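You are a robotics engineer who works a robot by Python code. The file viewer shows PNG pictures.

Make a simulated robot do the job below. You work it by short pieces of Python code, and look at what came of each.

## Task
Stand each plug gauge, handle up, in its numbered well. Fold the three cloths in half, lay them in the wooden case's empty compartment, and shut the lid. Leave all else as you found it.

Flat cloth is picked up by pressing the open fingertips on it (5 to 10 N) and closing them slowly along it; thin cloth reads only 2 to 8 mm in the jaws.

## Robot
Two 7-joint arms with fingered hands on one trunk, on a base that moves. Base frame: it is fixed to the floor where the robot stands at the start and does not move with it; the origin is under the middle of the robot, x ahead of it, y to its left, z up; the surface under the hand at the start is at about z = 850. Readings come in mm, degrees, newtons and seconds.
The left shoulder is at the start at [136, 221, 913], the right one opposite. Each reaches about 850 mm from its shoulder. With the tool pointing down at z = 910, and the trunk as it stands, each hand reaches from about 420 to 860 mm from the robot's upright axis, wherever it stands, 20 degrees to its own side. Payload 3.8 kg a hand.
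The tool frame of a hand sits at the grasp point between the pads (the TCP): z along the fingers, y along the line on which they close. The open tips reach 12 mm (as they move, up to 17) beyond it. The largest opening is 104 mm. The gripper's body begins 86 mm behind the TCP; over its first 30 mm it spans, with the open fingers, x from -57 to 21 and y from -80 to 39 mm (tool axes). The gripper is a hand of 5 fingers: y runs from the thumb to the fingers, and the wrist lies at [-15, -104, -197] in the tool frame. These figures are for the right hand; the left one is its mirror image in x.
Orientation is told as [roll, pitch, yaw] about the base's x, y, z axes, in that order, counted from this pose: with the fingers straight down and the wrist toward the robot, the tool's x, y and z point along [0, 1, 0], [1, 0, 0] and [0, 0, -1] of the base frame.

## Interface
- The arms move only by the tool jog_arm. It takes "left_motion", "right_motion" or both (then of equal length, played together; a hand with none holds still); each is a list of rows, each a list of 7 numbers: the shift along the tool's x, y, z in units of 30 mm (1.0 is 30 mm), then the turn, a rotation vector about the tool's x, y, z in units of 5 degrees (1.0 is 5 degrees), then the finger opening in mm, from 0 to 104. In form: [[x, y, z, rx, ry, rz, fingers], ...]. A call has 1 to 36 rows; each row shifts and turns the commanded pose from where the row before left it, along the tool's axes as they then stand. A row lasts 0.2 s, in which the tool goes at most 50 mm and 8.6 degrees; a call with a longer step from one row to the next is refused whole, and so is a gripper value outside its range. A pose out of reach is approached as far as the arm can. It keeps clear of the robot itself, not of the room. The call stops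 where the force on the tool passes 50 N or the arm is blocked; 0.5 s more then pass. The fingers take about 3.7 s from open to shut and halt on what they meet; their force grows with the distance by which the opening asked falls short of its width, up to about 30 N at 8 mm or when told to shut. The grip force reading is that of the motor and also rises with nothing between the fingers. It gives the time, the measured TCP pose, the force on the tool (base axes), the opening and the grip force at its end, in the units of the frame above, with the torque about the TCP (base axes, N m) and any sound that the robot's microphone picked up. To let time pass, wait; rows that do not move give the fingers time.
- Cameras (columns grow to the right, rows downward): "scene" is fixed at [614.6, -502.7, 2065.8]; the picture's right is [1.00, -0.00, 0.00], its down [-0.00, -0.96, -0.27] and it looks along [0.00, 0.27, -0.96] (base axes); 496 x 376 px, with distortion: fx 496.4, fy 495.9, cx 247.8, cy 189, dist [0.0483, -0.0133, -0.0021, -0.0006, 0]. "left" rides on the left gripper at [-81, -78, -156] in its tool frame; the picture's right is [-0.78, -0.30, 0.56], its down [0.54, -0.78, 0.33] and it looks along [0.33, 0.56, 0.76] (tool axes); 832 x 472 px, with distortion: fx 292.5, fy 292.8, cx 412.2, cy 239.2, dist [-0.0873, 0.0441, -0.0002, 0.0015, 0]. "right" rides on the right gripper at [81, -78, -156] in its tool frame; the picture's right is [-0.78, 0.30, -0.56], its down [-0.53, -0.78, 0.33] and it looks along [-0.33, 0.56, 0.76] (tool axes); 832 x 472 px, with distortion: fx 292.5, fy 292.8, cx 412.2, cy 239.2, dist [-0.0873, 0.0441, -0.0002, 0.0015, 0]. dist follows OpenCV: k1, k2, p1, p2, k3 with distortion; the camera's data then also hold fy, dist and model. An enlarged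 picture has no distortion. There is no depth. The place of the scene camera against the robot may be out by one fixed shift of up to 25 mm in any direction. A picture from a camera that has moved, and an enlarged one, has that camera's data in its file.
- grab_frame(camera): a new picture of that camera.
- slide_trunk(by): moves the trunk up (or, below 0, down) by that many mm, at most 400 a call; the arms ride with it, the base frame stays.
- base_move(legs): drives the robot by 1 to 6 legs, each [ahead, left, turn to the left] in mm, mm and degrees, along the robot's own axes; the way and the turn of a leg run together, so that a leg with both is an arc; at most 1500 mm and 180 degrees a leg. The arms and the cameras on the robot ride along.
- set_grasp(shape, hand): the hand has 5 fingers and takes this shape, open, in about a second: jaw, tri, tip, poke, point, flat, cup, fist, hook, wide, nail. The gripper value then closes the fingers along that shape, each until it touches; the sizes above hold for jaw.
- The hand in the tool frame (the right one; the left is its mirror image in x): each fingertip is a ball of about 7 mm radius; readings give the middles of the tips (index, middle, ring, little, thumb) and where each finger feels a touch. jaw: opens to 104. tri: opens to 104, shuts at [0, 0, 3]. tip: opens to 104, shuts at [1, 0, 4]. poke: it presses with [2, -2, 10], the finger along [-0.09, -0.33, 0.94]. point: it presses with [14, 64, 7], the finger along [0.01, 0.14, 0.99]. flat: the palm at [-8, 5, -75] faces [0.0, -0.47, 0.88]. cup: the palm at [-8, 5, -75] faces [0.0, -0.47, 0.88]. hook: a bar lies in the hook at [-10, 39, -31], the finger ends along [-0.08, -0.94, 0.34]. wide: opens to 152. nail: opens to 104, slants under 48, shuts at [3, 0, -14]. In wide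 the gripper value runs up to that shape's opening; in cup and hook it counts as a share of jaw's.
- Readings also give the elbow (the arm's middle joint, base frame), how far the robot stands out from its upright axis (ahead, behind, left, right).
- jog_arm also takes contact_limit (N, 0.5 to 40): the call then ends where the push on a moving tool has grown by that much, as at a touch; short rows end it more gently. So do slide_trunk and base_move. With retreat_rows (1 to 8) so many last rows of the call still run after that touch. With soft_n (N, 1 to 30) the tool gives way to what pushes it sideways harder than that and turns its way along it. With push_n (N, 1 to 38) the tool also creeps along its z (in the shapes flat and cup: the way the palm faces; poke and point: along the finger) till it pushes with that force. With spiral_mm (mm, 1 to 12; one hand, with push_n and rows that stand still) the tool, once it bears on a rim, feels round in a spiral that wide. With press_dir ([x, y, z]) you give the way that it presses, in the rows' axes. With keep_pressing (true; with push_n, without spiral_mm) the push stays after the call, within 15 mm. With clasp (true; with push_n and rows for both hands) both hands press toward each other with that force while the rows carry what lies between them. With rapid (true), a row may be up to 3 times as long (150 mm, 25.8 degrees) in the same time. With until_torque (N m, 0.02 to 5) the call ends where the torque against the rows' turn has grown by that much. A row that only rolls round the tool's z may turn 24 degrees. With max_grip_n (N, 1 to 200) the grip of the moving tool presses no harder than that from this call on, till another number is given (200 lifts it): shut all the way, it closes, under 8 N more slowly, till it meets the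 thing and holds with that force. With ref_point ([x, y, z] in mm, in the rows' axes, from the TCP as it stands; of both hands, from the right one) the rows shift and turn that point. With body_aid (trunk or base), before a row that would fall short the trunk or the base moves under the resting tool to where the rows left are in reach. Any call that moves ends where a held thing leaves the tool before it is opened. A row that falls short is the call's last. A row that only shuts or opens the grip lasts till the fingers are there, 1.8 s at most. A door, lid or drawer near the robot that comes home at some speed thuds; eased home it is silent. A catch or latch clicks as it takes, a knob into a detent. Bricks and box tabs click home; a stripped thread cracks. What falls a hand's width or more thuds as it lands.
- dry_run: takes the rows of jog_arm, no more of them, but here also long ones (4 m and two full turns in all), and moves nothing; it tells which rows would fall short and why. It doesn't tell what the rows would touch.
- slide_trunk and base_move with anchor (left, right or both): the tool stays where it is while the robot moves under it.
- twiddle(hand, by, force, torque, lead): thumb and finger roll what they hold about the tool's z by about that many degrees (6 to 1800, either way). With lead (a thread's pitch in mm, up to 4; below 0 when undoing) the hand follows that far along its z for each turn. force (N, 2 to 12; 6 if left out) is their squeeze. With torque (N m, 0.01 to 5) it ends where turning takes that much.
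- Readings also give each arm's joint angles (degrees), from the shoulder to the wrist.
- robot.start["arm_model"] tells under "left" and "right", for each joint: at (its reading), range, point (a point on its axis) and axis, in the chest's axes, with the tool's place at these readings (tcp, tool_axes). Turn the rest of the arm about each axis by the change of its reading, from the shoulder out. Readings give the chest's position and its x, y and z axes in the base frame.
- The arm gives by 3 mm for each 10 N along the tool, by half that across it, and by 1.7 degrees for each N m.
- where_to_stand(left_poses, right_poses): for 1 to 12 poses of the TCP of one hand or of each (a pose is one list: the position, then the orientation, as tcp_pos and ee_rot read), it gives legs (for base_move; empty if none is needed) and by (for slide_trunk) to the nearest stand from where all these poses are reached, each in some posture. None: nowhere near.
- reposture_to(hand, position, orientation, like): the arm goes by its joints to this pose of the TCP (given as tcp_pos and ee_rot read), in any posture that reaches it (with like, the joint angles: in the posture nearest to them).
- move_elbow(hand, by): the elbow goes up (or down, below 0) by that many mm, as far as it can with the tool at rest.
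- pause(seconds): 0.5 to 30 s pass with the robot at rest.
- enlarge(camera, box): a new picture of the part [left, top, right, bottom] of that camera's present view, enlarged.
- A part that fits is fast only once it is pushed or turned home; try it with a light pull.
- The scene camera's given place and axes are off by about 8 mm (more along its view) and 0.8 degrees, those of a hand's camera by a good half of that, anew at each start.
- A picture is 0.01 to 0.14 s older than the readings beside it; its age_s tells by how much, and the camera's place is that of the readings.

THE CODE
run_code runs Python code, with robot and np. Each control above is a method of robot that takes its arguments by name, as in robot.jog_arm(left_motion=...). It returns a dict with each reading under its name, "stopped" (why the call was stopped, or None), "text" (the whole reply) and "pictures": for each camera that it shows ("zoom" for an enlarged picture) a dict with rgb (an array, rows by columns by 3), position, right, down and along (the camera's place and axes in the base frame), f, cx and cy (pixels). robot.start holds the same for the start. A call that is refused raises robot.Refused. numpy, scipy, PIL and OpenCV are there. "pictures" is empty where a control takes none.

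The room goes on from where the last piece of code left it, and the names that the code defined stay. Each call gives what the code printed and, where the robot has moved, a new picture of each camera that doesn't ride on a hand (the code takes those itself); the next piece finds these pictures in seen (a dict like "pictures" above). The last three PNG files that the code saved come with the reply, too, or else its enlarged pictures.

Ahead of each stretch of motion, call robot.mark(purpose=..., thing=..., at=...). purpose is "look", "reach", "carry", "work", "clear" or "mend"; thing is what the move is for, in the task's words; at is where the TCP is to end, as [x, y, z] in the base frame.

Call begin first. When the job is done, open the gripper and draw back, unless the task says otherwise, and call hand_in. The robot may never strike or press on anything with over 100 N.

Request:
begin()

```text
The code runs in /workdir/runs/start0.
clock: 0.0
left_tcp_pos: [479.2, 54.8, 996.8]
left_ee_rot: [0.1, -0.3, -0.4]
left_contact_force: [0.0, 0.0, 0.0]
left_wrist_torque: [0.0, 0.0, 0.0]
left_width: 103.7
left_finger_force: 0.0
left_shape: jaw
left_fingertips: [[-5.9, 58.1, 2.5], [10.5, 58.7, 3.1], [27.9, 59.9, 0.1], [43.4, 57.5, -18.4], [-0.5, -59.2, 1.5]]
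left_joint angles: [154.8, 36.9, -77.5, 111.9, 95.5, -101.6, 75.2]
left_elbow: [329.1, 373.0, 1073.0]
right_tcp_pos: [449.0, -394.0, 1044.4]
right_ee_rot: [-0.4, 0.1, -0.1]
right_contact_force: [0.0, 0.0, 0.0]
right_wrist_torque: [0.0, 0.0, 0.0]
right_width: 103.7
right_finger_force: 0.0
right_shape: jaw
right_fingertips: [[6.1, 58.1, 3.3], [-10.4, 58.3, 4.9], [-27.5, 59.7, 0.5], [-43.5, 57.1, -19.3], [0.1, -59.3, 2.7]]
right_joint angles: [57.6, 116.8, 11.9, 103.3, 116.6, -88.7, 17.1]
right_elbow: [90.6, -478.9, 1044.9]
trunk travel left (down, up): [-32.0, 424.0]
robot x, y, heading: [1.7, 3.5, 0.1]
stands out: [560.0, 320.0, 440.0, 550.0]
chest position: [100.5, -0.2, 930.2]
chest axes: [[0.8931, 0.0001, -0.4498], [0.0, 1.0, 0.0001], [0.4498, 0.0, 0.8931]]
at 0 s; pictures: scene
```

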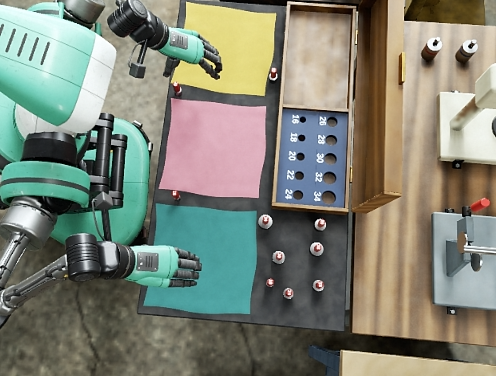

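```python
import json
from PIL import Image
print({k:(v if k not in('pictures','arm_model') else None) for k,v in robot.start.items() if k!='text'})
print(robot.start['arm_model'])
def save(p,name):
    Image.fromarray(p['rgb']).save(name)
sc=robot.grab_frame(camera='scene')
print(sc.keys()); 
p=sc['pictures']['scene']; print({k:v for k,v in p.items() if k!='rgb'})
Image.fromarray(p['rgb']).resize((1488,1128),Image.LANCZOS).save('scene.png')
for c in('left','right'):
    r=robot.grab_frame(camera=c); p=r['pictures'][c]; print({k:v for k,v in p.items() if k!='rgb'}); save(p,c+'.png')
```

```text
{'stopped': None, 'clock': 0.0, 'left_tcp_pos': [479.2, 54.8, 996.8], 'left_ee_rot': [0.1, -0.3, -0.4], 'left_contact_force': [0.0, 0.0, 0.0], 'left_wrist_torque': [0.0, 0.0, 0.0], 'left_width': 103.7, 'left_finger_force': 0.0, 'left_shape': 'jaw', 'left_fingertips': [[-5.9, 58.1, 2.5], [10.5, 58.7, 3.1], [27.9, 59.9, 0.1], [43.4, 57.5, -18.4], [-0.5, -59.2, 1.5]], 'left_joint angles': [154.8, 36.9, -77.5, 111.9, 95.5, -101.6, 75.2], 'left_elbow': [329.1, 373.0, 1073.0], 'right_tcp_pos': [449.0, -394.0, 1044.4], 'right_ee_rot': [-0.4, 0.1, -0.1], 'right_contact_force': [0.0, 0.0, 0.0], 'right_wrist_torque': [0.0, 0.0, 0.0], 'right_width': 103.7, 'right_finger_force': 0.0, 'right_shape': 'jaw', 'right_fingertips': [[6.1, 58.1, 3.3], [-10.4, 58.3, 4.9], [-27.5, 59.7, 0.5], [-43.5, 57.1, -19.3], [0.1, -59.3, 2.7]], 'right_joint angles': [57.6, 116.8, 11.9, 103.3, 116.6, -88.7, 17.1], 'right_elbow': [90.6, -478.9, 1044.9], 'trunk travel left (down, up)': [-32.0, 424.0], 'robot x, y, heading': [1.7, 3.5, 0.1], 'stands out': [560.0, 320.0, 440.0, 550.0], 'chest position': [100.5, -0.2, 930.2], 'chest axes': [[0.8931, 0.0001, -0.4498], [0.0, 1.0, 0.0001], [0.4498, 0.0, 0.8931]], 'pictures':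 None, 'arm_model': None}
{'left': {'at': [154.84, 36.9, -77.46, 111.85, 95.53, -101.64, 75.2], 'range': [[-66.0, 170.0], [-23.0, 147.0], [-147.0, 147.0], [2.0, 144.0], [-164.0, 164.0], [-115.0, 115.0], [-172.0, 172.0]], 'point': [[39.6, 152.1, 0.1], [39.6, 221.2, 0.1], [69.4, 273.8, 63.5], [140.4, 373.4, 229.9], [142.1, 281.8, 289.1], [124.8, 70.4, 357.9], [174.2, 70.2, 333.9]], 'axis': [[0.0, -1.0, 0.0001], [-0.9053, 0.0001, 0.4248], [-0.3398, -0.6004, -0.7239], [0.939, -0.1737, -0.2967], [0.0778, 0.948, -0.3086], [-0.4238, -0.2487, -0.8709], [-0.8995, 0.0032, 0.4368]], 'slides': [False, False, False, False, False, False, False], 'tcp': [307.5, 54.9, 229.8], 'tool_axes': [[0.006, 1.0, 0.0049], [0.8902, -0.0075, 0.4555], [0.4555, 0.0016, -0.8902]]}, 'right': {'at': [57.65, 116.78, 11.87, 103.29, 116.64, -88.68, 17.06], 'range': [[-66.0, 170.0], [-23.0, 147.0], [-147.0, 147.0], [2.0, 144.0], [-164.0, 164.0], [-115.0, 115.0], [-172.0, 172.0]], 'point': [[39.6, -152.0, 0.1], [39.6, -221.0, 0.1], [6.2, -299.2, 21.3], [-60.7, -479.0, 97.9], [-22.4, -473.0, 199.8], [77.1, -407.2, 388.3], [126.4, -407.6, 363.9]], 'axis': [[0.0, -1.0, 0.0001], [-0.5349, 0.0, -0.8449], [-0.3808, -0.8927, 0.2411], [-0.8482, 0.441, 0.2934], [0.4458, 0.2954, 0.8449], [0.1247, -0.9553, 0.2682], [0.8965, -0.0074, -0.4431]], 'slides': [False, False, False, False, False, False, False], 'tcp': [259.1, -393.9, 258.9], 'tool_axes': [[0.0055, 1.0, -0.0055], [0.8934, -0.0025, 0.4493], [0.4493, -0.0074, -0.8934]]}}
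dict_keys(['stopped', 'text', 'taken', 'pictures'])
{'position': array([ 614.6, -502.7, 2065.8]), 'right': array([ 1.e+00, -6.e-04,  0.e+00]), 'down': array([-6.000e-04, -9.642e-01, -2.650e-01]), 'along': array([ 2.000e-04,  2.650e-01, -9.642e-01]), 'f': 496.4, 'cx': 247.8, 'cy': 189.0, 'fy': 495.9, 'dist': array([ 0.0483, -0.0133, -0.0021, -0.0006,  0.    ]), 'model': 'radial', 'age_s': 0.127}
{'position': array([ 400. ,  -26.1, 1151.7]), 'right': array([-0.2989, -0.7739, -0.5583]), 'down': array([-0.7713,  0.5405, -0.3363]), 'along': array([ 0.562 ,  0.3302, -0.7584]), 'f': 292.5, 'cx': 412.2, 'cy': 239.2, 'fy': 292.8, 'dist': array([-0.0873,  0.0441, -0.0002,  0.0015,  0.    ]), 'model': 'radial', 'age_s': 0.104}
{'position': array([ 372.6, -311.2, 1200.5]), 'right': array([ 0.2955, -0.7718,  0.5631]), 'down': array([-0.7785, -0.5361, -0.3262]), 'along': array([ 0.5536, -0.3419, -0.7593]), 'f': 292.5, 'cx': 412.2, 'cy': 239.2, 'fy': 292.8, 'dist': array([-0.0873,  0.0441, -0.0002,  0.0015,  0.    ]), 'model': 'radial', 'age_s': 0.107}
at 0 s; pictures: scene.png, left.png, right.png
```

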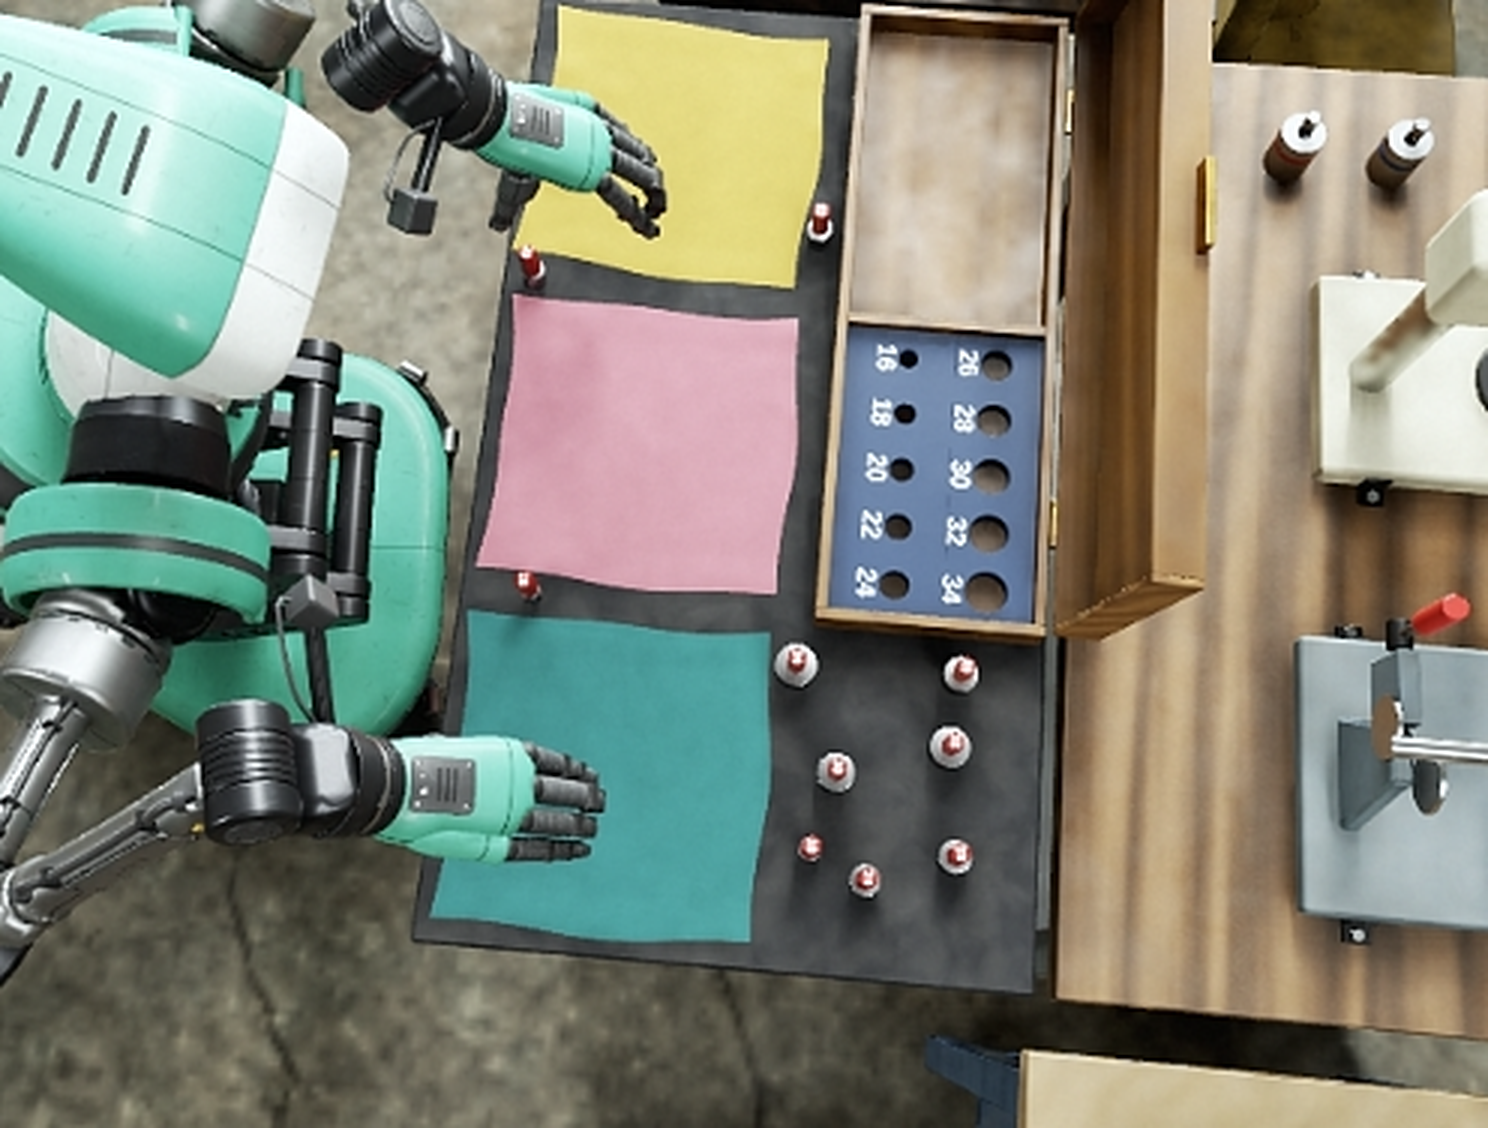

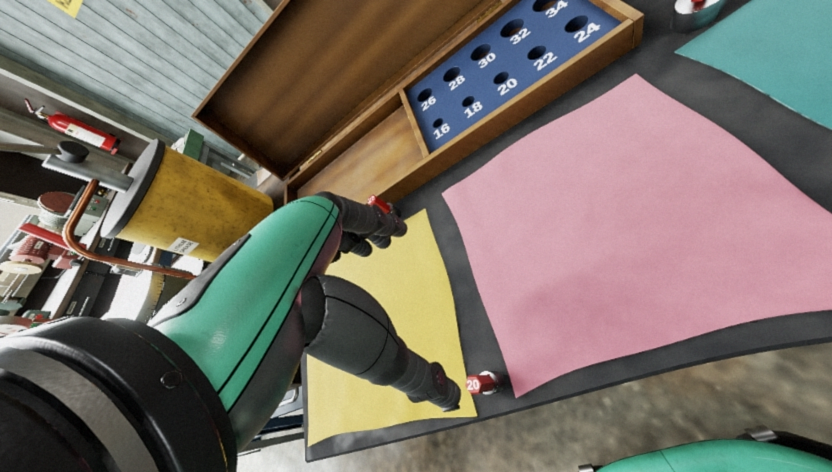

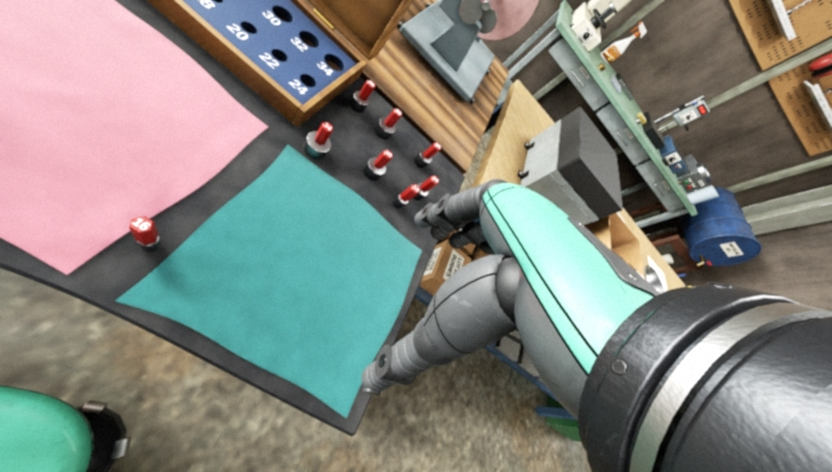

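```python
r=robot.enlarge(camera='scene',box=[250,205,335,310]); z1=r['pictures']['zoom']; print({k:v for k,v in z1.items() if k!='rgb'}, z1['rgb'].shape); save(z1,'z1.png')
r=robot.enlarge(camera='right',box=[290,60,460,220]); z2=r['pictures']['zoom']; print({k:v for k,v in z2.items() if k!='rgb'}, z2['rgb'].shape); save(z2,'z2.png')
r=robot.enlarge(camera='scene',box=[260,100,360,220]); z3=r['pictures']['zoom']; save(z3,'z3.png')
```

```text
{'position': array([ 614.6, -502.7, 2065.8]), 'right': array([ 1.e+00, -6.e-04,  0.e+00]), 'down': array([-6.000e-04, -9.642e-01, -2.650e-01]), 'along': array([ 2.000e-04,  2.650e-01, -9.642e-01]), 'f': 1774.7, 'cx': 88.2, 'cy': -57.3, 'age_s': 0.127} (375, 496, 3)
{'position': array([ 372.6, -311.2, 1200.5]), 'right': array([ 0.2955, -0.7718,  0.5631]), 'down': array([-0.7785, -0.5361, -0.3262]), 'along': array([ 0.5536, -0.3419, -0.7593]), 'f': 831.0, 'cx': 527.0, 'cy': 528.1, 'age_s': 0.107} (474, 832, 3)
at 0 s; pictures: z1.png, z2.png, z3.png
```

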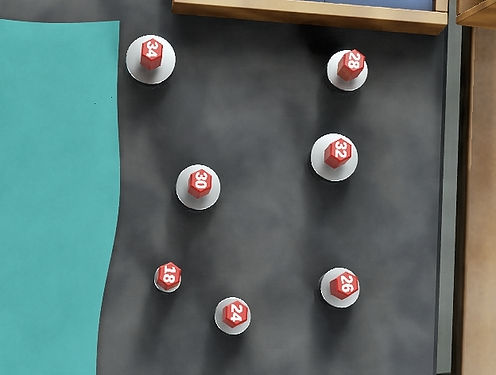

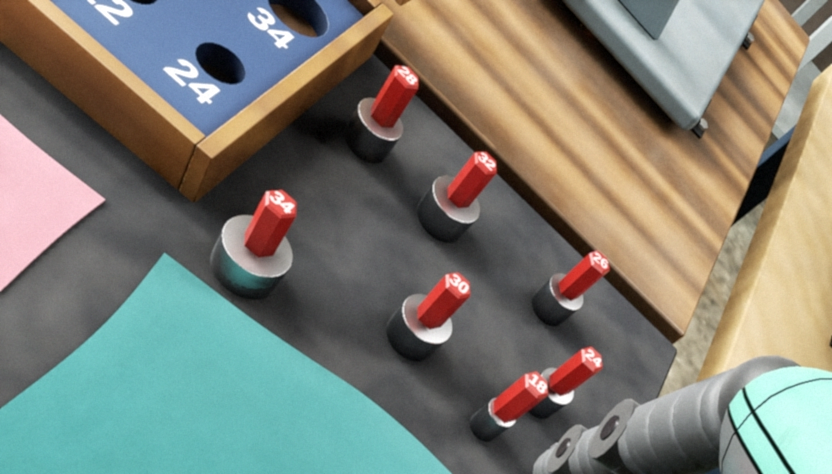

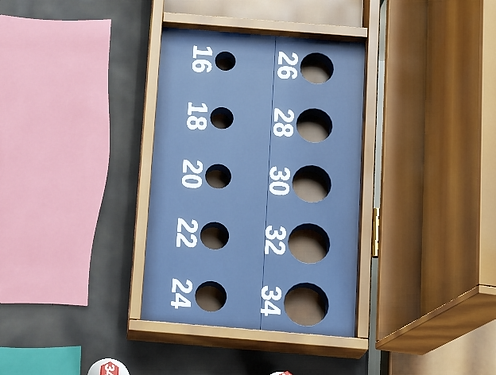

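```python
Z={}
def zoom(cam,box,name,up=1):
    r=robot.enlarge(camera=cam,box=box); z=r['pictures']['zoom']; Z[name]=z
    im=Image.fromarray(z['rgb'])
    if up!=1: im=im.resize((im.width*up,im.height*up),Image.LANCZOS)
    im.save(name+'.png'); return z
zoom('scene',[235,50,315,110],'a',2)
zoom('scene',[140,65,220,125],'b',2)
zoom('scene',[140,165,220,225],'c',2)
```

```text
at 0 s; pictures: a.png, b.png, c.png
```

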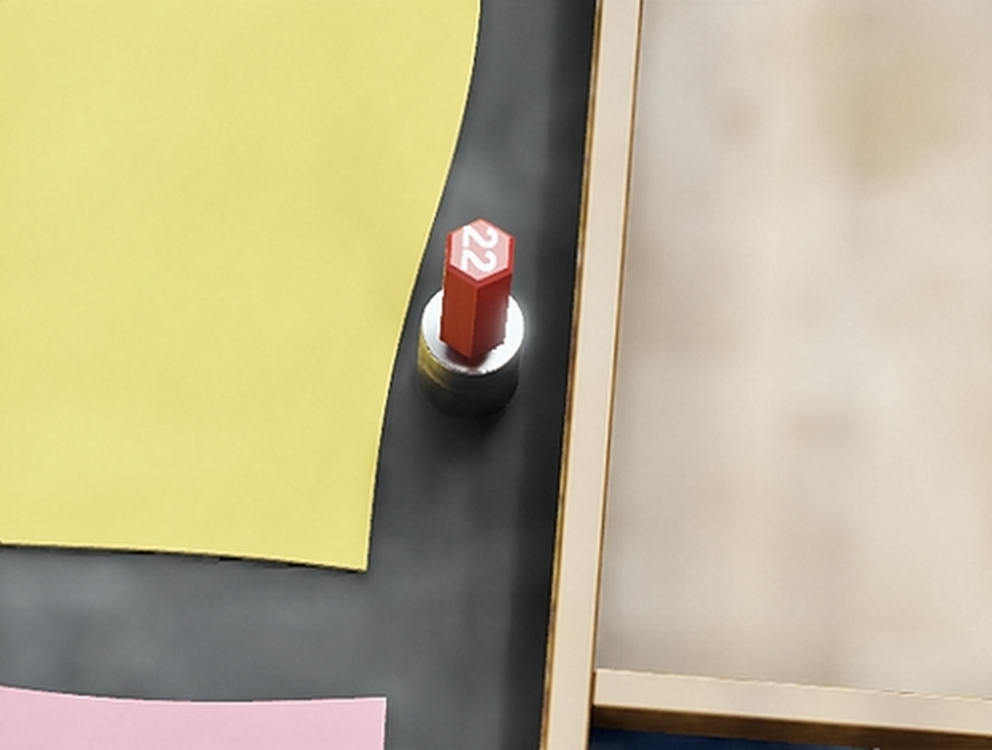

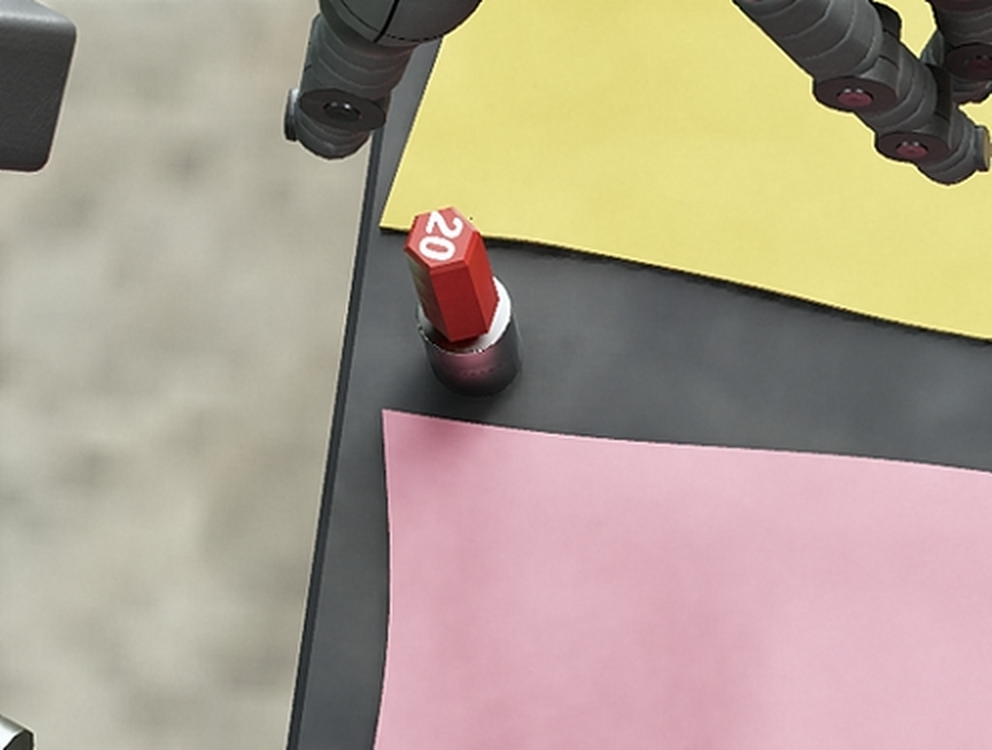

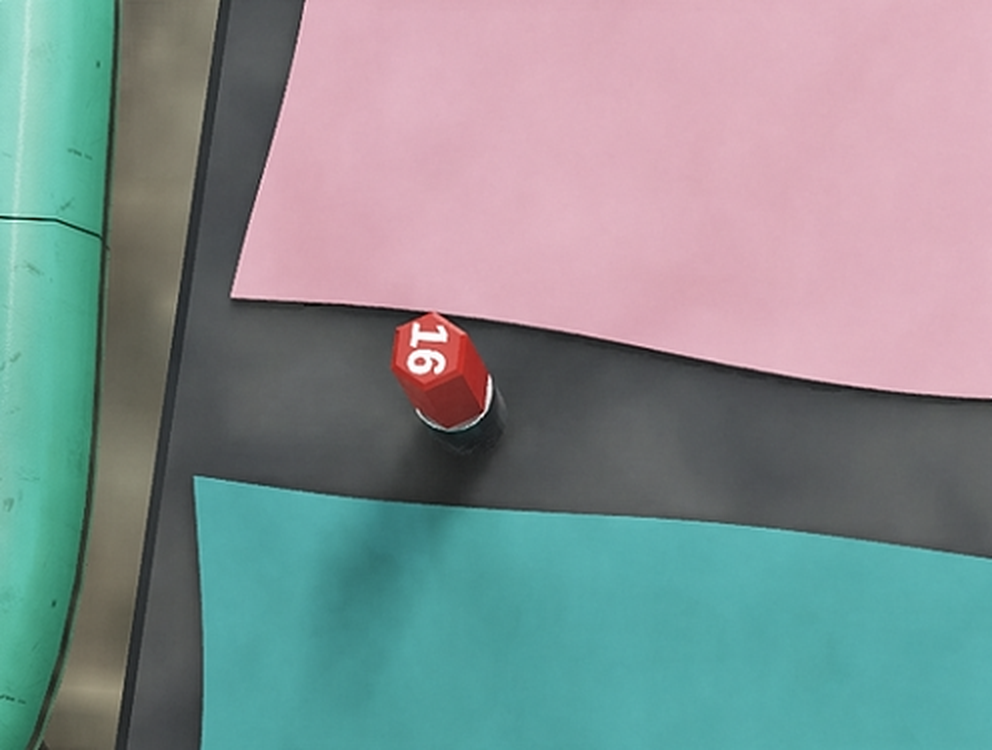

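```python
zoom('left',[380,0,660,170],'l1')
zoom('right',[140,0,420,170],'r1')
zoom('left',[330,160,530,280],'l2')
for k in('l1','r1','l2'): print({a:v for a,v in Z[k].items() if a in('f','cx','cy')})
```

```text
{'f': 771.6, 'cx': 120.8, 'cy': 657.0}
{'f': 767.6, 'cx': 780.6, 'cy': 655.8}
{'f': 1137.5, 'cx': 345.1, 'cy': 312.8}
at 0 s; pictures: l1.png, r1.png, l2.png
```

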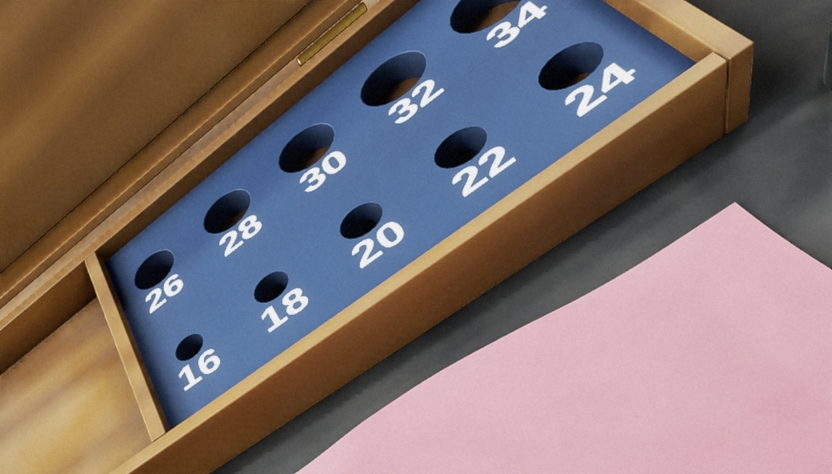

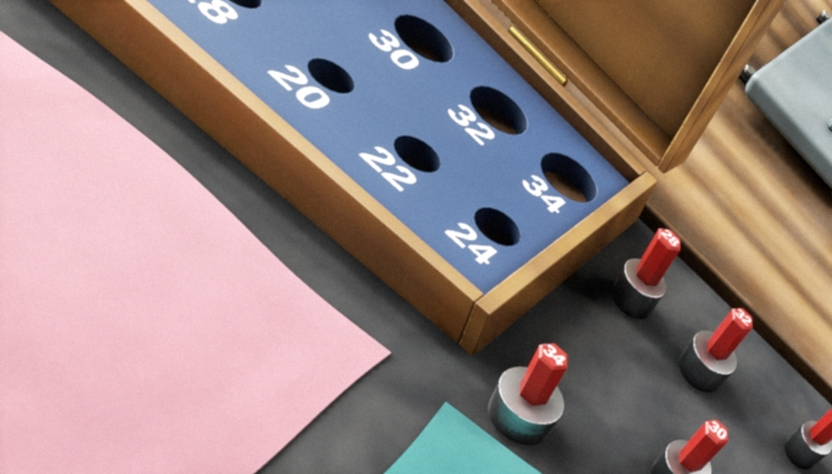

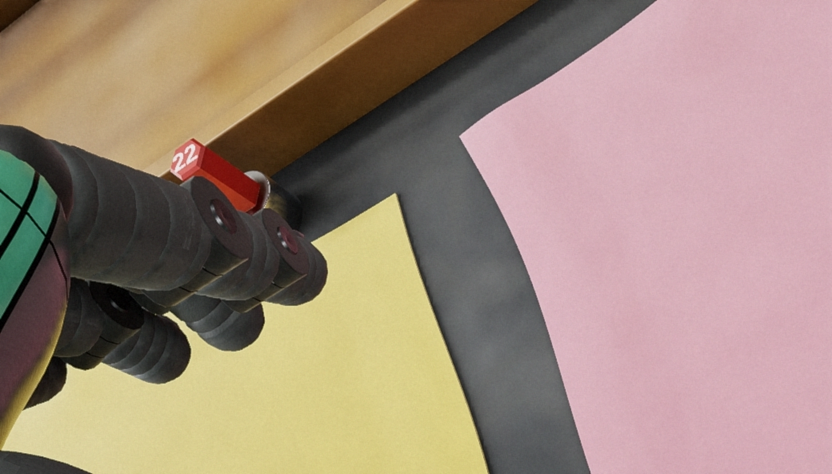

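```python
zoom('left',[285,340,545,470],'l3')
zoom('right',[40,190,240,320],'r2')
zoom('right',[300,230,480,445],'r3')
Z['z1']=z1;Z['z2']=z2;Z['z3']=z3
```

```text
at 0 s; pictures: l3.png, r2.png, r3.png
```

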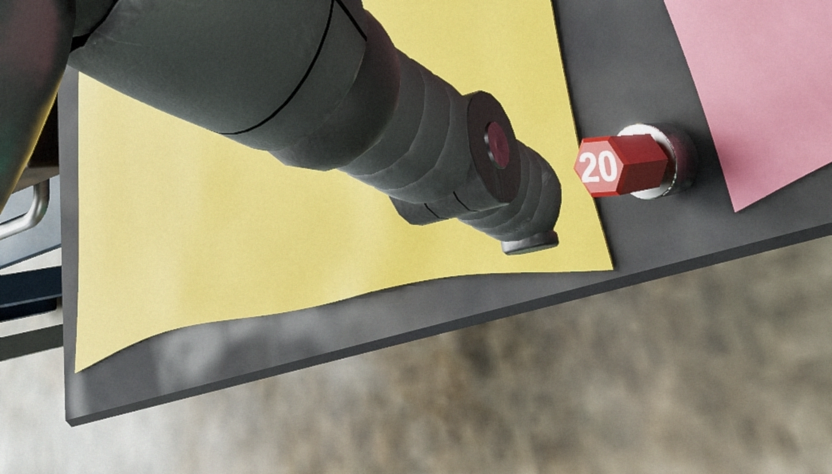

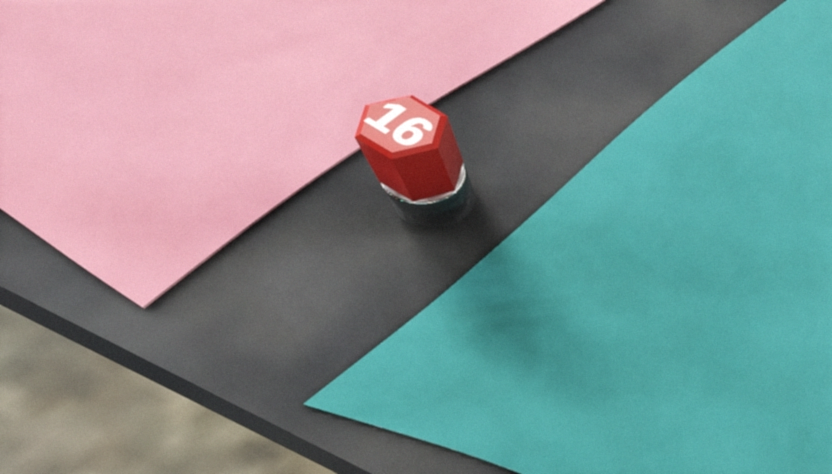

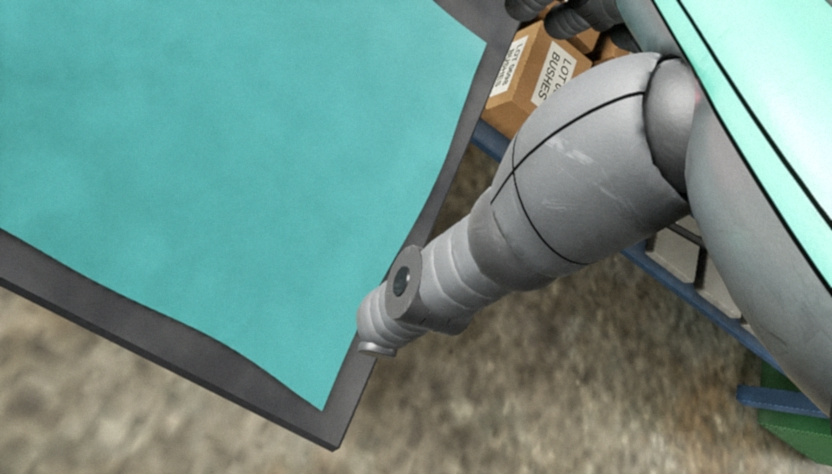

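```python
zoom('scene',[270,0,410,110],'s1',2)
zoom('scene',[265,150,410,240],'s2',2)
zoom('scene',[130,250,290,335],'s3',2)
```

```text
at 0 s; pictures: s1.png, s2.png, s3.png
```

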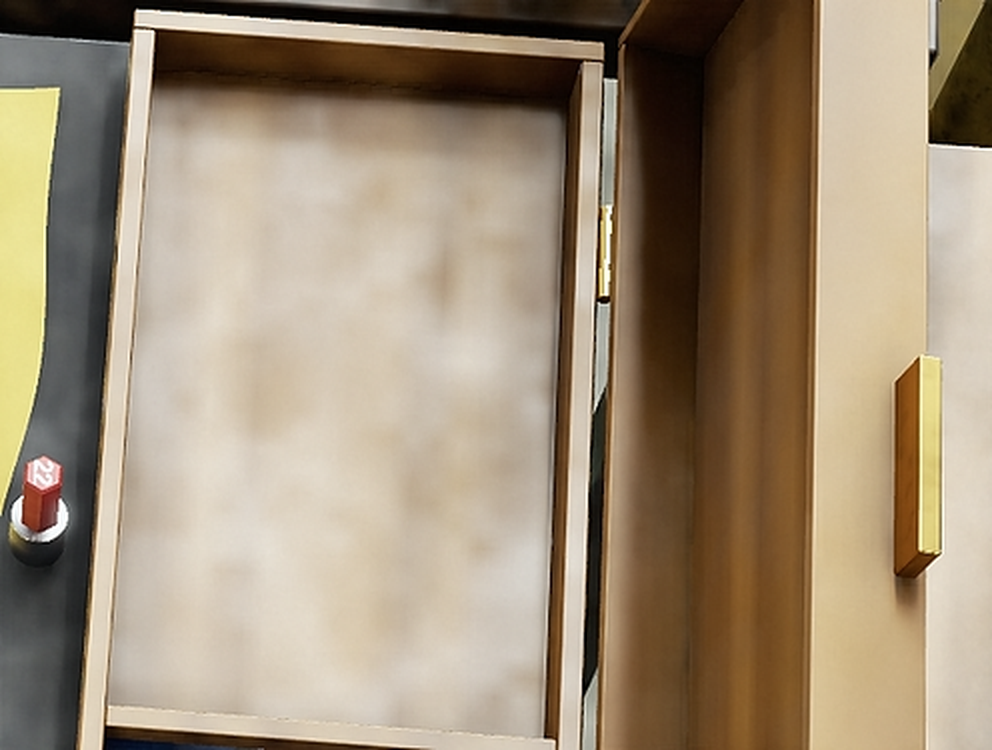

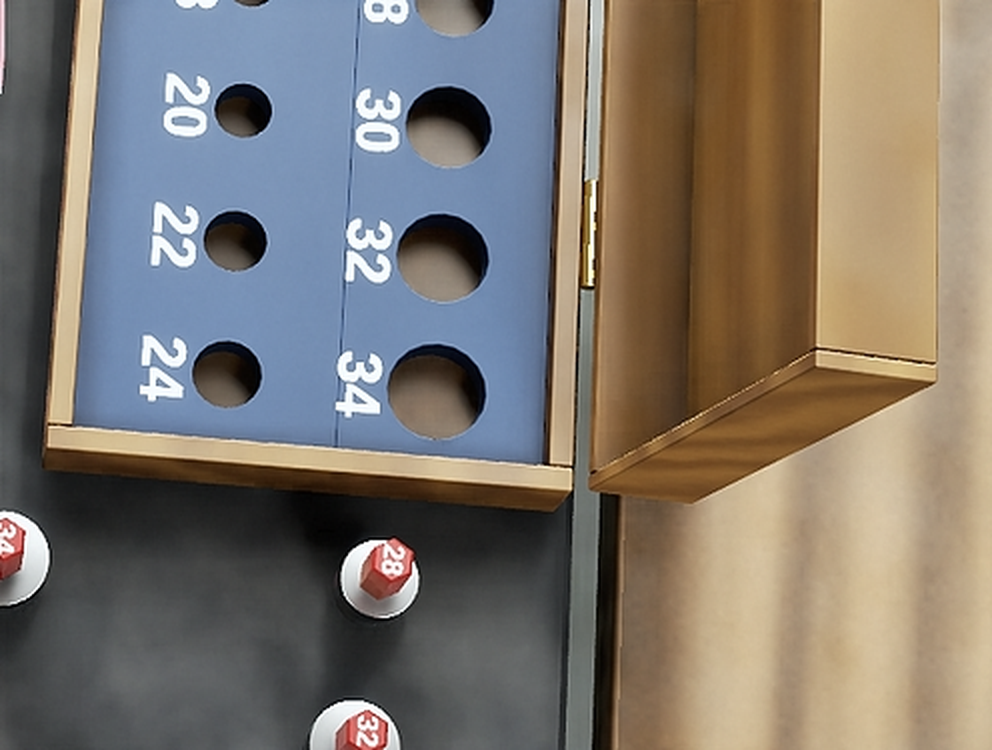

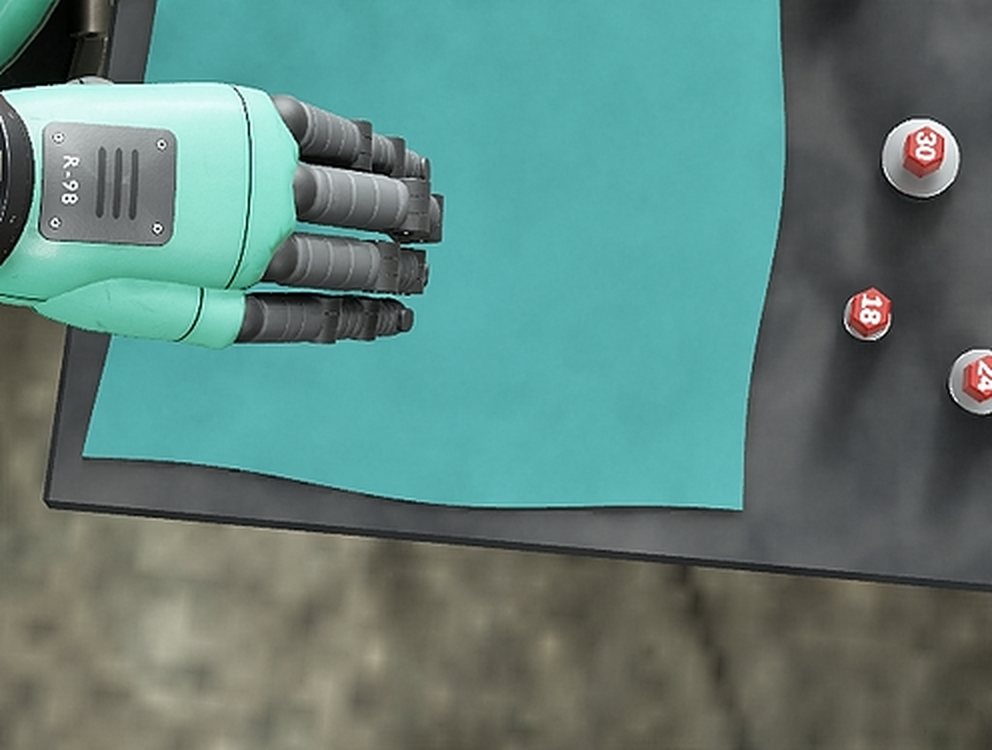

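```python
from scipy.spatial.transform import Rotation as Rot
from scipy.optimize import least_squares
import cv2
np.set_printoptions(precision=1,suppress=True,linewidth=160)
def camR(p): return np.array([p['right'],p['down'],p['along']]).T
def nrm(p,uv):
    u,v=uv
    if 'dist' in p:
        K=np.array([[p['f'],0,p['cx']],[0,p.get('fy',p['f']),p['cy']],[0,0,1]])
        q=cv2.undistortPoints(np.array([[[u,v]]],float),K,np.array(p['dist'],float))[0,0]; return np.array([q[0],q[1],1])
    return np.array([(u-p['cx'])/p['f'],(v-p['cy'])/p['f'],1])
def h(u,v): return ((u+.5)/2-.5,(v+.5)/2-.5)
O=[]
def ob(pic,cam,d,half=False):
    for k,uv in d.items():
        O.append((cam,k,nrm(Z[pic],h(*uv) if half else uv),pic))
ob('a','S',dict(Yfr=(367,571),Pfl=(387,698),g22=(481,251)),True)
ob('b','S',dict(Ynr=(380,227),Pnl=(382,409),g20=(441,236)),True)
ob('c','S',dict(Pnr=(231,298),Tnl=(194,476),g16=(428,348)),True)
ob('z1','S',dict(Tfl=(119,21),g34=(152,49),g28=(353,61),g32=(340,151),g30=(200,182),g18=(169,275),g24=(236,314),g26=(346,285)))
ob('z3','S',dict(Pfr=(88,305),w16=(225,61),w18=(222,117),w20=(218,176),w22=(214.5,236),w24=(210.5,296),w26=(317,68),w28=(314,125),w30=(311.5,184),w32=(309,243),w34=(306,304.5)))
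ob('s3','S',dict(Tnr=(82,457),Tfr=(743,510)),True)
ob('l1','L',dict(w16=(189,347),w18=(271,287),w20=(361,221),w22=(461,148),w24=(571,66),w26=(154,270),w28=(227,212),w30=(306,148),w32=(393,79),Pfr=(736,202)))
ob('l2','L',dict(g22=(186,160),Pfl=(459,136),Yfr=(397,193)))
ob('l3','L',dict(g20=(598,166),Ynr=(613,270),Pnl=(735,212)))
ob('r1','R',dict(w20=(330,76),w22=(417,154),w24=(497,226),w30=(424,38),w32=(498,110),w34=(569,177),Pfr=(391,353),Tfl=(446,402)))
ob('z2','R',dict(g34=(281,203),g28=(405,77),g32=(485,163),g30=(457,285),g26=(599,263),g24=(591,359),g18=(536,385)))
ob('r2','R',dict(g16=(400,123),Pnr=(145,307),Tnl=(304,404)))
ob('r3','R',dict(Tfr=(487,43),Tnr=(323,411)))
C0={'S':Z['a'],'L':Z['l1'],'R':Z['r1']}
names=sorted({o[1] for o in O})
def unpack(x):
    cams={}
    for i,c in enumerate('SLR'):
        cams[c]=(C0[c]['position']+x[6*i:6*i+3], Rot.from_rotvec(np.radians(x[6*i+3:6*i+6])).as_matrix()@camR(C0[c]))
    zs=dict(zip('cwg',x[18:21]))
    P={n:np.array([x[21+2*i],x[22+2*i],zs[n[0] if n[0] in 'wg' else 'c']]) for i,n in enumerate(names)}
    return cams,P
def res(x):
    cams,P=unpack(x); r=[]
    for c,n,d,pic in O:
        q=cams[c][1].T@(P[n]-cams[c][0]); r+=list((q[:2]/q[2]-d[:2])*Z[pic]['f']/0.8)
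    r+=list(x[0:3]/15)+list(x[3:6]/0.6)+list(x[6:9]/4)+list(x[9:12]/0.4)+list(x[12:15]/4)+list(x[15:18]/0.4)
    return np.array(r)
x0=np.r_[np.zeros(18),850,880,910,np.tile([600,-200],len(names))]
s=least_squares(res,x0); cams,P=unpack(s.x)
np.set_printoptions(precision=2)
print(s.x[:18].reshape(3,6),s.x[18:21],np.sqrt(np.mean(s.fun**2)))
for n in names: print(n,P[n])
for o,rr in zip(O,s.fun[:2*len(O)].reshape(-1,2)):
    if np.abs(rr).max()>1.5: print(o[0],o[1],rr)
```

```text
[[ 1.67 -7.72 -7.1  -0.36  0.08 -0.04]
 [ 6.71  0.12  0.32 -0.42  0.01  0.21]
 [-6.83  0.43  0.18 -0.09 -0.47  0.16]] [850.3  873.51 903.17] 0.438682353595612
Pfl [663.87  39.28 850.3 ]
Pfr [ 642.04 -209.89  850.3 ]
Pnl [412.05  63.52 850.3 ]
Pnr [ 390.53 -185.54  850.3 ]
Tfl [ 636.53 -243.08  850.3 ]
Tfr [ 619.47 -492.31  850.3 ]
Tnl [ 384.67 -222.58  850.3 ]
Tnr [ 367.06 -472.15  850.3 ]
Yfr [659.62  68.45 850.3 ]
Ynr [409.72 106.38 850.3 ]
g16 [ 439.34 -209.87  903.17]
g18 [ 666.39 -421.58  903.17]
g20 [431.67  76.83 903.17]
g22 [682.09 115.68 903.17]
g24 [ 708.95 -445.88  903.17]
g26 [ 779.8  -428.15  903.17]
g28 [ 790.35 -281.92  903.17]
g30 [ 687.68 -361.39  903.17]
g32 [ 779.51 -341.68  903.17]
g34 [ 657.48 -274.15  903.17]
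w16 [756.11  -8.43 873.51]
w18 [751.82 -58.1  873.51]
w20 [ 747.09 -108.17  873.51]
w22 [ 742.72 -158.23  873.51]
w24 [ 738.48 -207.96  873.51]
w26 [831.06 -14.87 873.51]
w28 [826.41 -64.76 873.51]
w30 [ 822.49 -114.78  873.51]
w32 [ 817.84 -164.54  873.51]
w34 [ 813.55 -214.65  873.51]
at 0 s; pictures: none, as the robot has not moved
```

```python
def ray(pic,cam,uv,half=False):
    d=cams[cam][1]@nrm(Z[pic],h(*uv) if half else uv); return cams[cam][0],d/np.linalg.norm(d)
def tri(*rays):
    A=np.zeros((3,3));b=np.zeros(3)
    for o,d in rays:
        M=np.eye(3)-np.outer(d,d);A+=M;b+=M@o
    X=np.linalg.solve(A,b); return X,[round(float(np.linalg.norm(np.cross(X-o,d))),1) for o,d in rays]
def onz(r,z):
    o,d=r; return o+d*(z-o[2])/d[2]
print('case near-right top outer',tri(ray('s2','S',(48,447),1),ray('l1','L',(752,42)),ray('r1','R',(489,312))))
print('case far-right top outer',tri(ray('s2','S',(573,491),1),ray('r1','R',(657,181))))
print('lid corner low inner',tri(ray('s2','S',(589,490),1),ray('r1','R',(663,171))))
print('divider near',tri(ray('s1','S',(106,726),1),ray('l1','L',(166,434))))
print('divider far',tri(ray('s1','S',(556,741),1),ray('l1','L',(85,259))))
for nm,uv in dict(nl=(135,11),fl=(604,44),nli=(154,30),fli=(580,61),dn=(107,706),df=(556,740)).items(): print(nm,onz(ray('s1','S',uv,1),886))
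print('floor',onz(ray('s1','S',(153,70),1),858),onz(ray('s1','S',(565,103),1),858),onz(ray('s1','S',(545,736),1),858))
print('g34 body top',tri(ray('z1','S',(150,59)),ray('z2','R',(257,246))))
print('g32 body top',tri(ray('z1','S',(334,156.5)),ray('z2','R',(456,199))))
print('g30 body top',tri(ray('z1','S',(198,186.5)),ray('z2','R',(427,319))))
zoom('left',[170,0,420,220],'l4')
zoom('right',[340,0,440,70],'r4')
zoom('scene',[350,0,430,60],'s4',2)
```

```text
case near-right top outer (array([ 673.7 , -236.54,  883.11]), [0.2, 0.1, 0.2])
case far-right top outer (array([ 858.44, -253.12,  882.98]), [0.2, 0.2])
lid corner low inner (array([ 863.04, -253.34,  888.16]), [0.3, 0.3])
divider near (array([705.01,  23.13, 881.63]), [0.0, 0.0])
divider far (array([872.06,  15.49, 884.34]), [0.0, 0.0])
nl [722.1  327.16 886.  ]
fl [906.53 311.78 886.  ]
nli [729.41 318.52 886.  ]
fli [896.65 304.13 886.  ]
dn [705.2   29.18 886.  ]
df [871.72  15.15 886.  ]
floor [731.28 319.81 858.  ] [896.26 304.28 858.  ] [873.72  29.36 858.  ]
g34 body top (array([ 657.04, -274.09,  870.59]), [0.1, 0.1])
g32 body top (array([ 779.76, -341.14,  870.95]), [0.3, 0.3])
g30 body top (array([ 688.14, -361.09,  870.21]), [0.4, 0.4])
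at 0 s; pictures: l4.png, r4.png, s4.png
```

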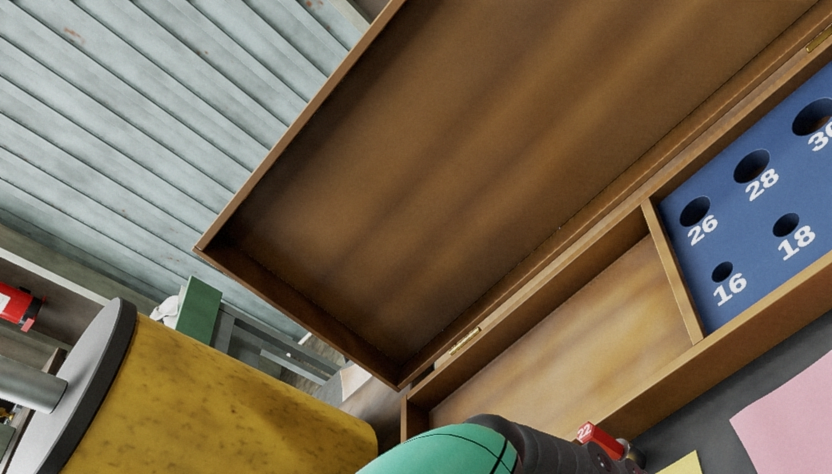

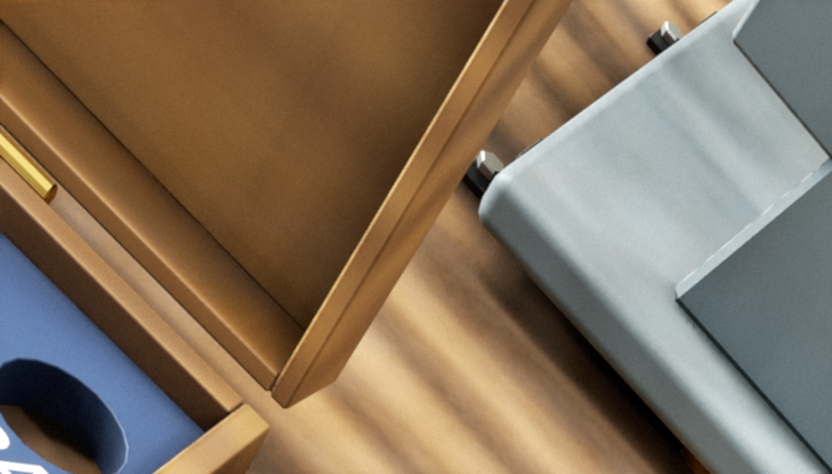

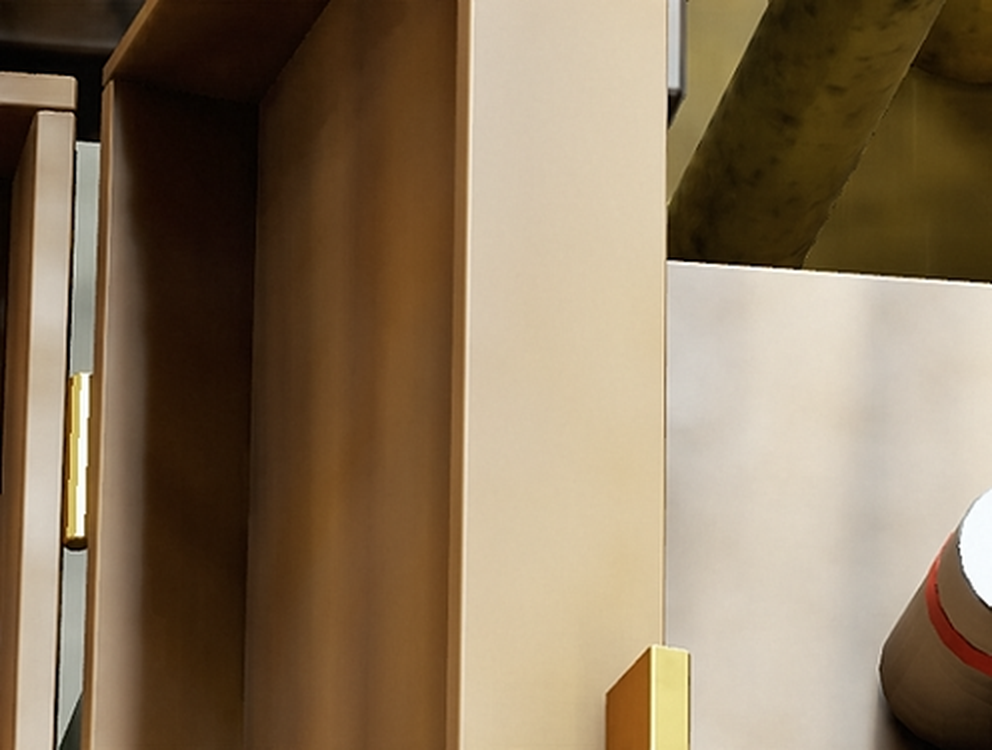

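```python
for n in names:
    if n[0] in 'gw':
        z=895 if n[0]=='g' else 902
        out=[]
        for yaw in (-5,25):
            r=robot.where_to_stand(right_poses=[[P[n][0],P[n][1],z,0,0,yaw],[P[n][0],P[n][1],z+50,0,0,yaw]])
            out.append({k:v for k,v in r.items() if k in('legs','by')})
        print(n,out)
print(r['text'])
zoom('left',[560,380,832,472],'l5')
zoom('right',[0,340,200,472],'r5')
zoom('scene',[60,100,180,260],'s5',2)
```

```text
g16 [{'legs': [], 'by': 0.0}, {'legs': [], 'by': 0.0}]
g18 [{'legs': [[75.0, 0.0, 0.0]], 'by': 0.0}, {'legs': [[75.0, -75.0, 0.0]], 'by': 0.0}]
g20 [{'legs': [], 'by': 200.0}, {'legs': [], 'by': 100.0}]
g22 [{'legs': [[75.0, 75.0, 0.0]], 'by': 100.0}, {'legs': [[75.0, 75.0, 0.0]], 'by': 0.0}]
g24 [{'legs': [[75.0, -75.0, 0.0]], 'by': 0.0}, {'legs': [[150.0, 0.0, 0.0]], 'by': 0.0}]
g26 [{'legs': [[150.0, 0.0, 0.0]], 'by': 0.0}, {'legs': [[150.0, -75.0, 0.0]], 'by': 0.0}]
g28 [{'legs': [[150.0, 0.0, 0.0]], 'by': 0.0}, {'legs': [[150.0, 0.0, 0.0]], 'by': 0.0}]
g30 [{'legs': [[75.0, 0.0, 0.0]], 'by': 0.0}, {'legs': [[75.0, 0.0, 0.0]], 'by': 0.0}]
g32 [{'legs': [[150.0, 0.0, 0.0]], 'by': 0.0}, {'legs': [[150.0, 0.0, 0.0]], 'by': 0.0}]
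g34 [{'legs': [], 'by': 0.0}, {'legs': [], 'by': 0.0}]
w16 [{'legs': [[150.0, 0.0, 0.0]], 'by': 0.0}, {'legs': [[150.0, 0.0, 0.0]], 'by': 0.0}]
w18 [{'legs': [[75.0, 75.0, 0.0]], 'by': 0.0}, {'legs': [[150.0, 0.0, 0.0]], 'by': 0.0}]
w20 [{'legs': [[75.0, 75.0, 0.0]], 'by': 0.0}, {'legs': [[150.0, 0.0, 0.0]], 'by': 0.0}]
w22 [{'legs': [[75.0, 0.0, 0.0]], 'by': 0.0}, {'legs': [[75.0, 0.0, 0.0]], 'by': 0.0}]
w24 [{'legs': [[75.0, 0.0, 0.0]], 'by': 0.0}, {'legs': [[75.0, 0.0, 0.0]], 'by': 0.0}]
w26 [{'legs': [[150.0, 150.0, 0.0]], 'by': 0.0}, {'legs': [[225.0, 0.0, 0.0]], 'by': 100.0}]
w28 [{'legs': [[150.0, 75.0, 0.0]], 'by': 0.0}, {'legs': [[150.0, 75.0, 0.0]], 'by': 0.0}]
w30 [{'legs': [[150.0, 75.0, 0.0]], 'by': 0.0}, {'legs': [[150.0, 0.0, 0.0]], 'by': 0.0}]
w32 [{'legs': [[150.0, 0.0, 0.0]], 'by': 0.0}, {'legs': [[150.0, 0.0, 0.0]], 'by': 0.0}]
w34 [{'legs': [[150.0, 0.0, 0.0]], 'by': 0.0}, {'legs': [[150.0, 0.0, 0.0]], 'by': 0.0}]
legs: [[150.0, 0.0, 0.0]]
by: 0.0
at 0 s; pictures: scene, l5.png, r5.png, s5.png
```

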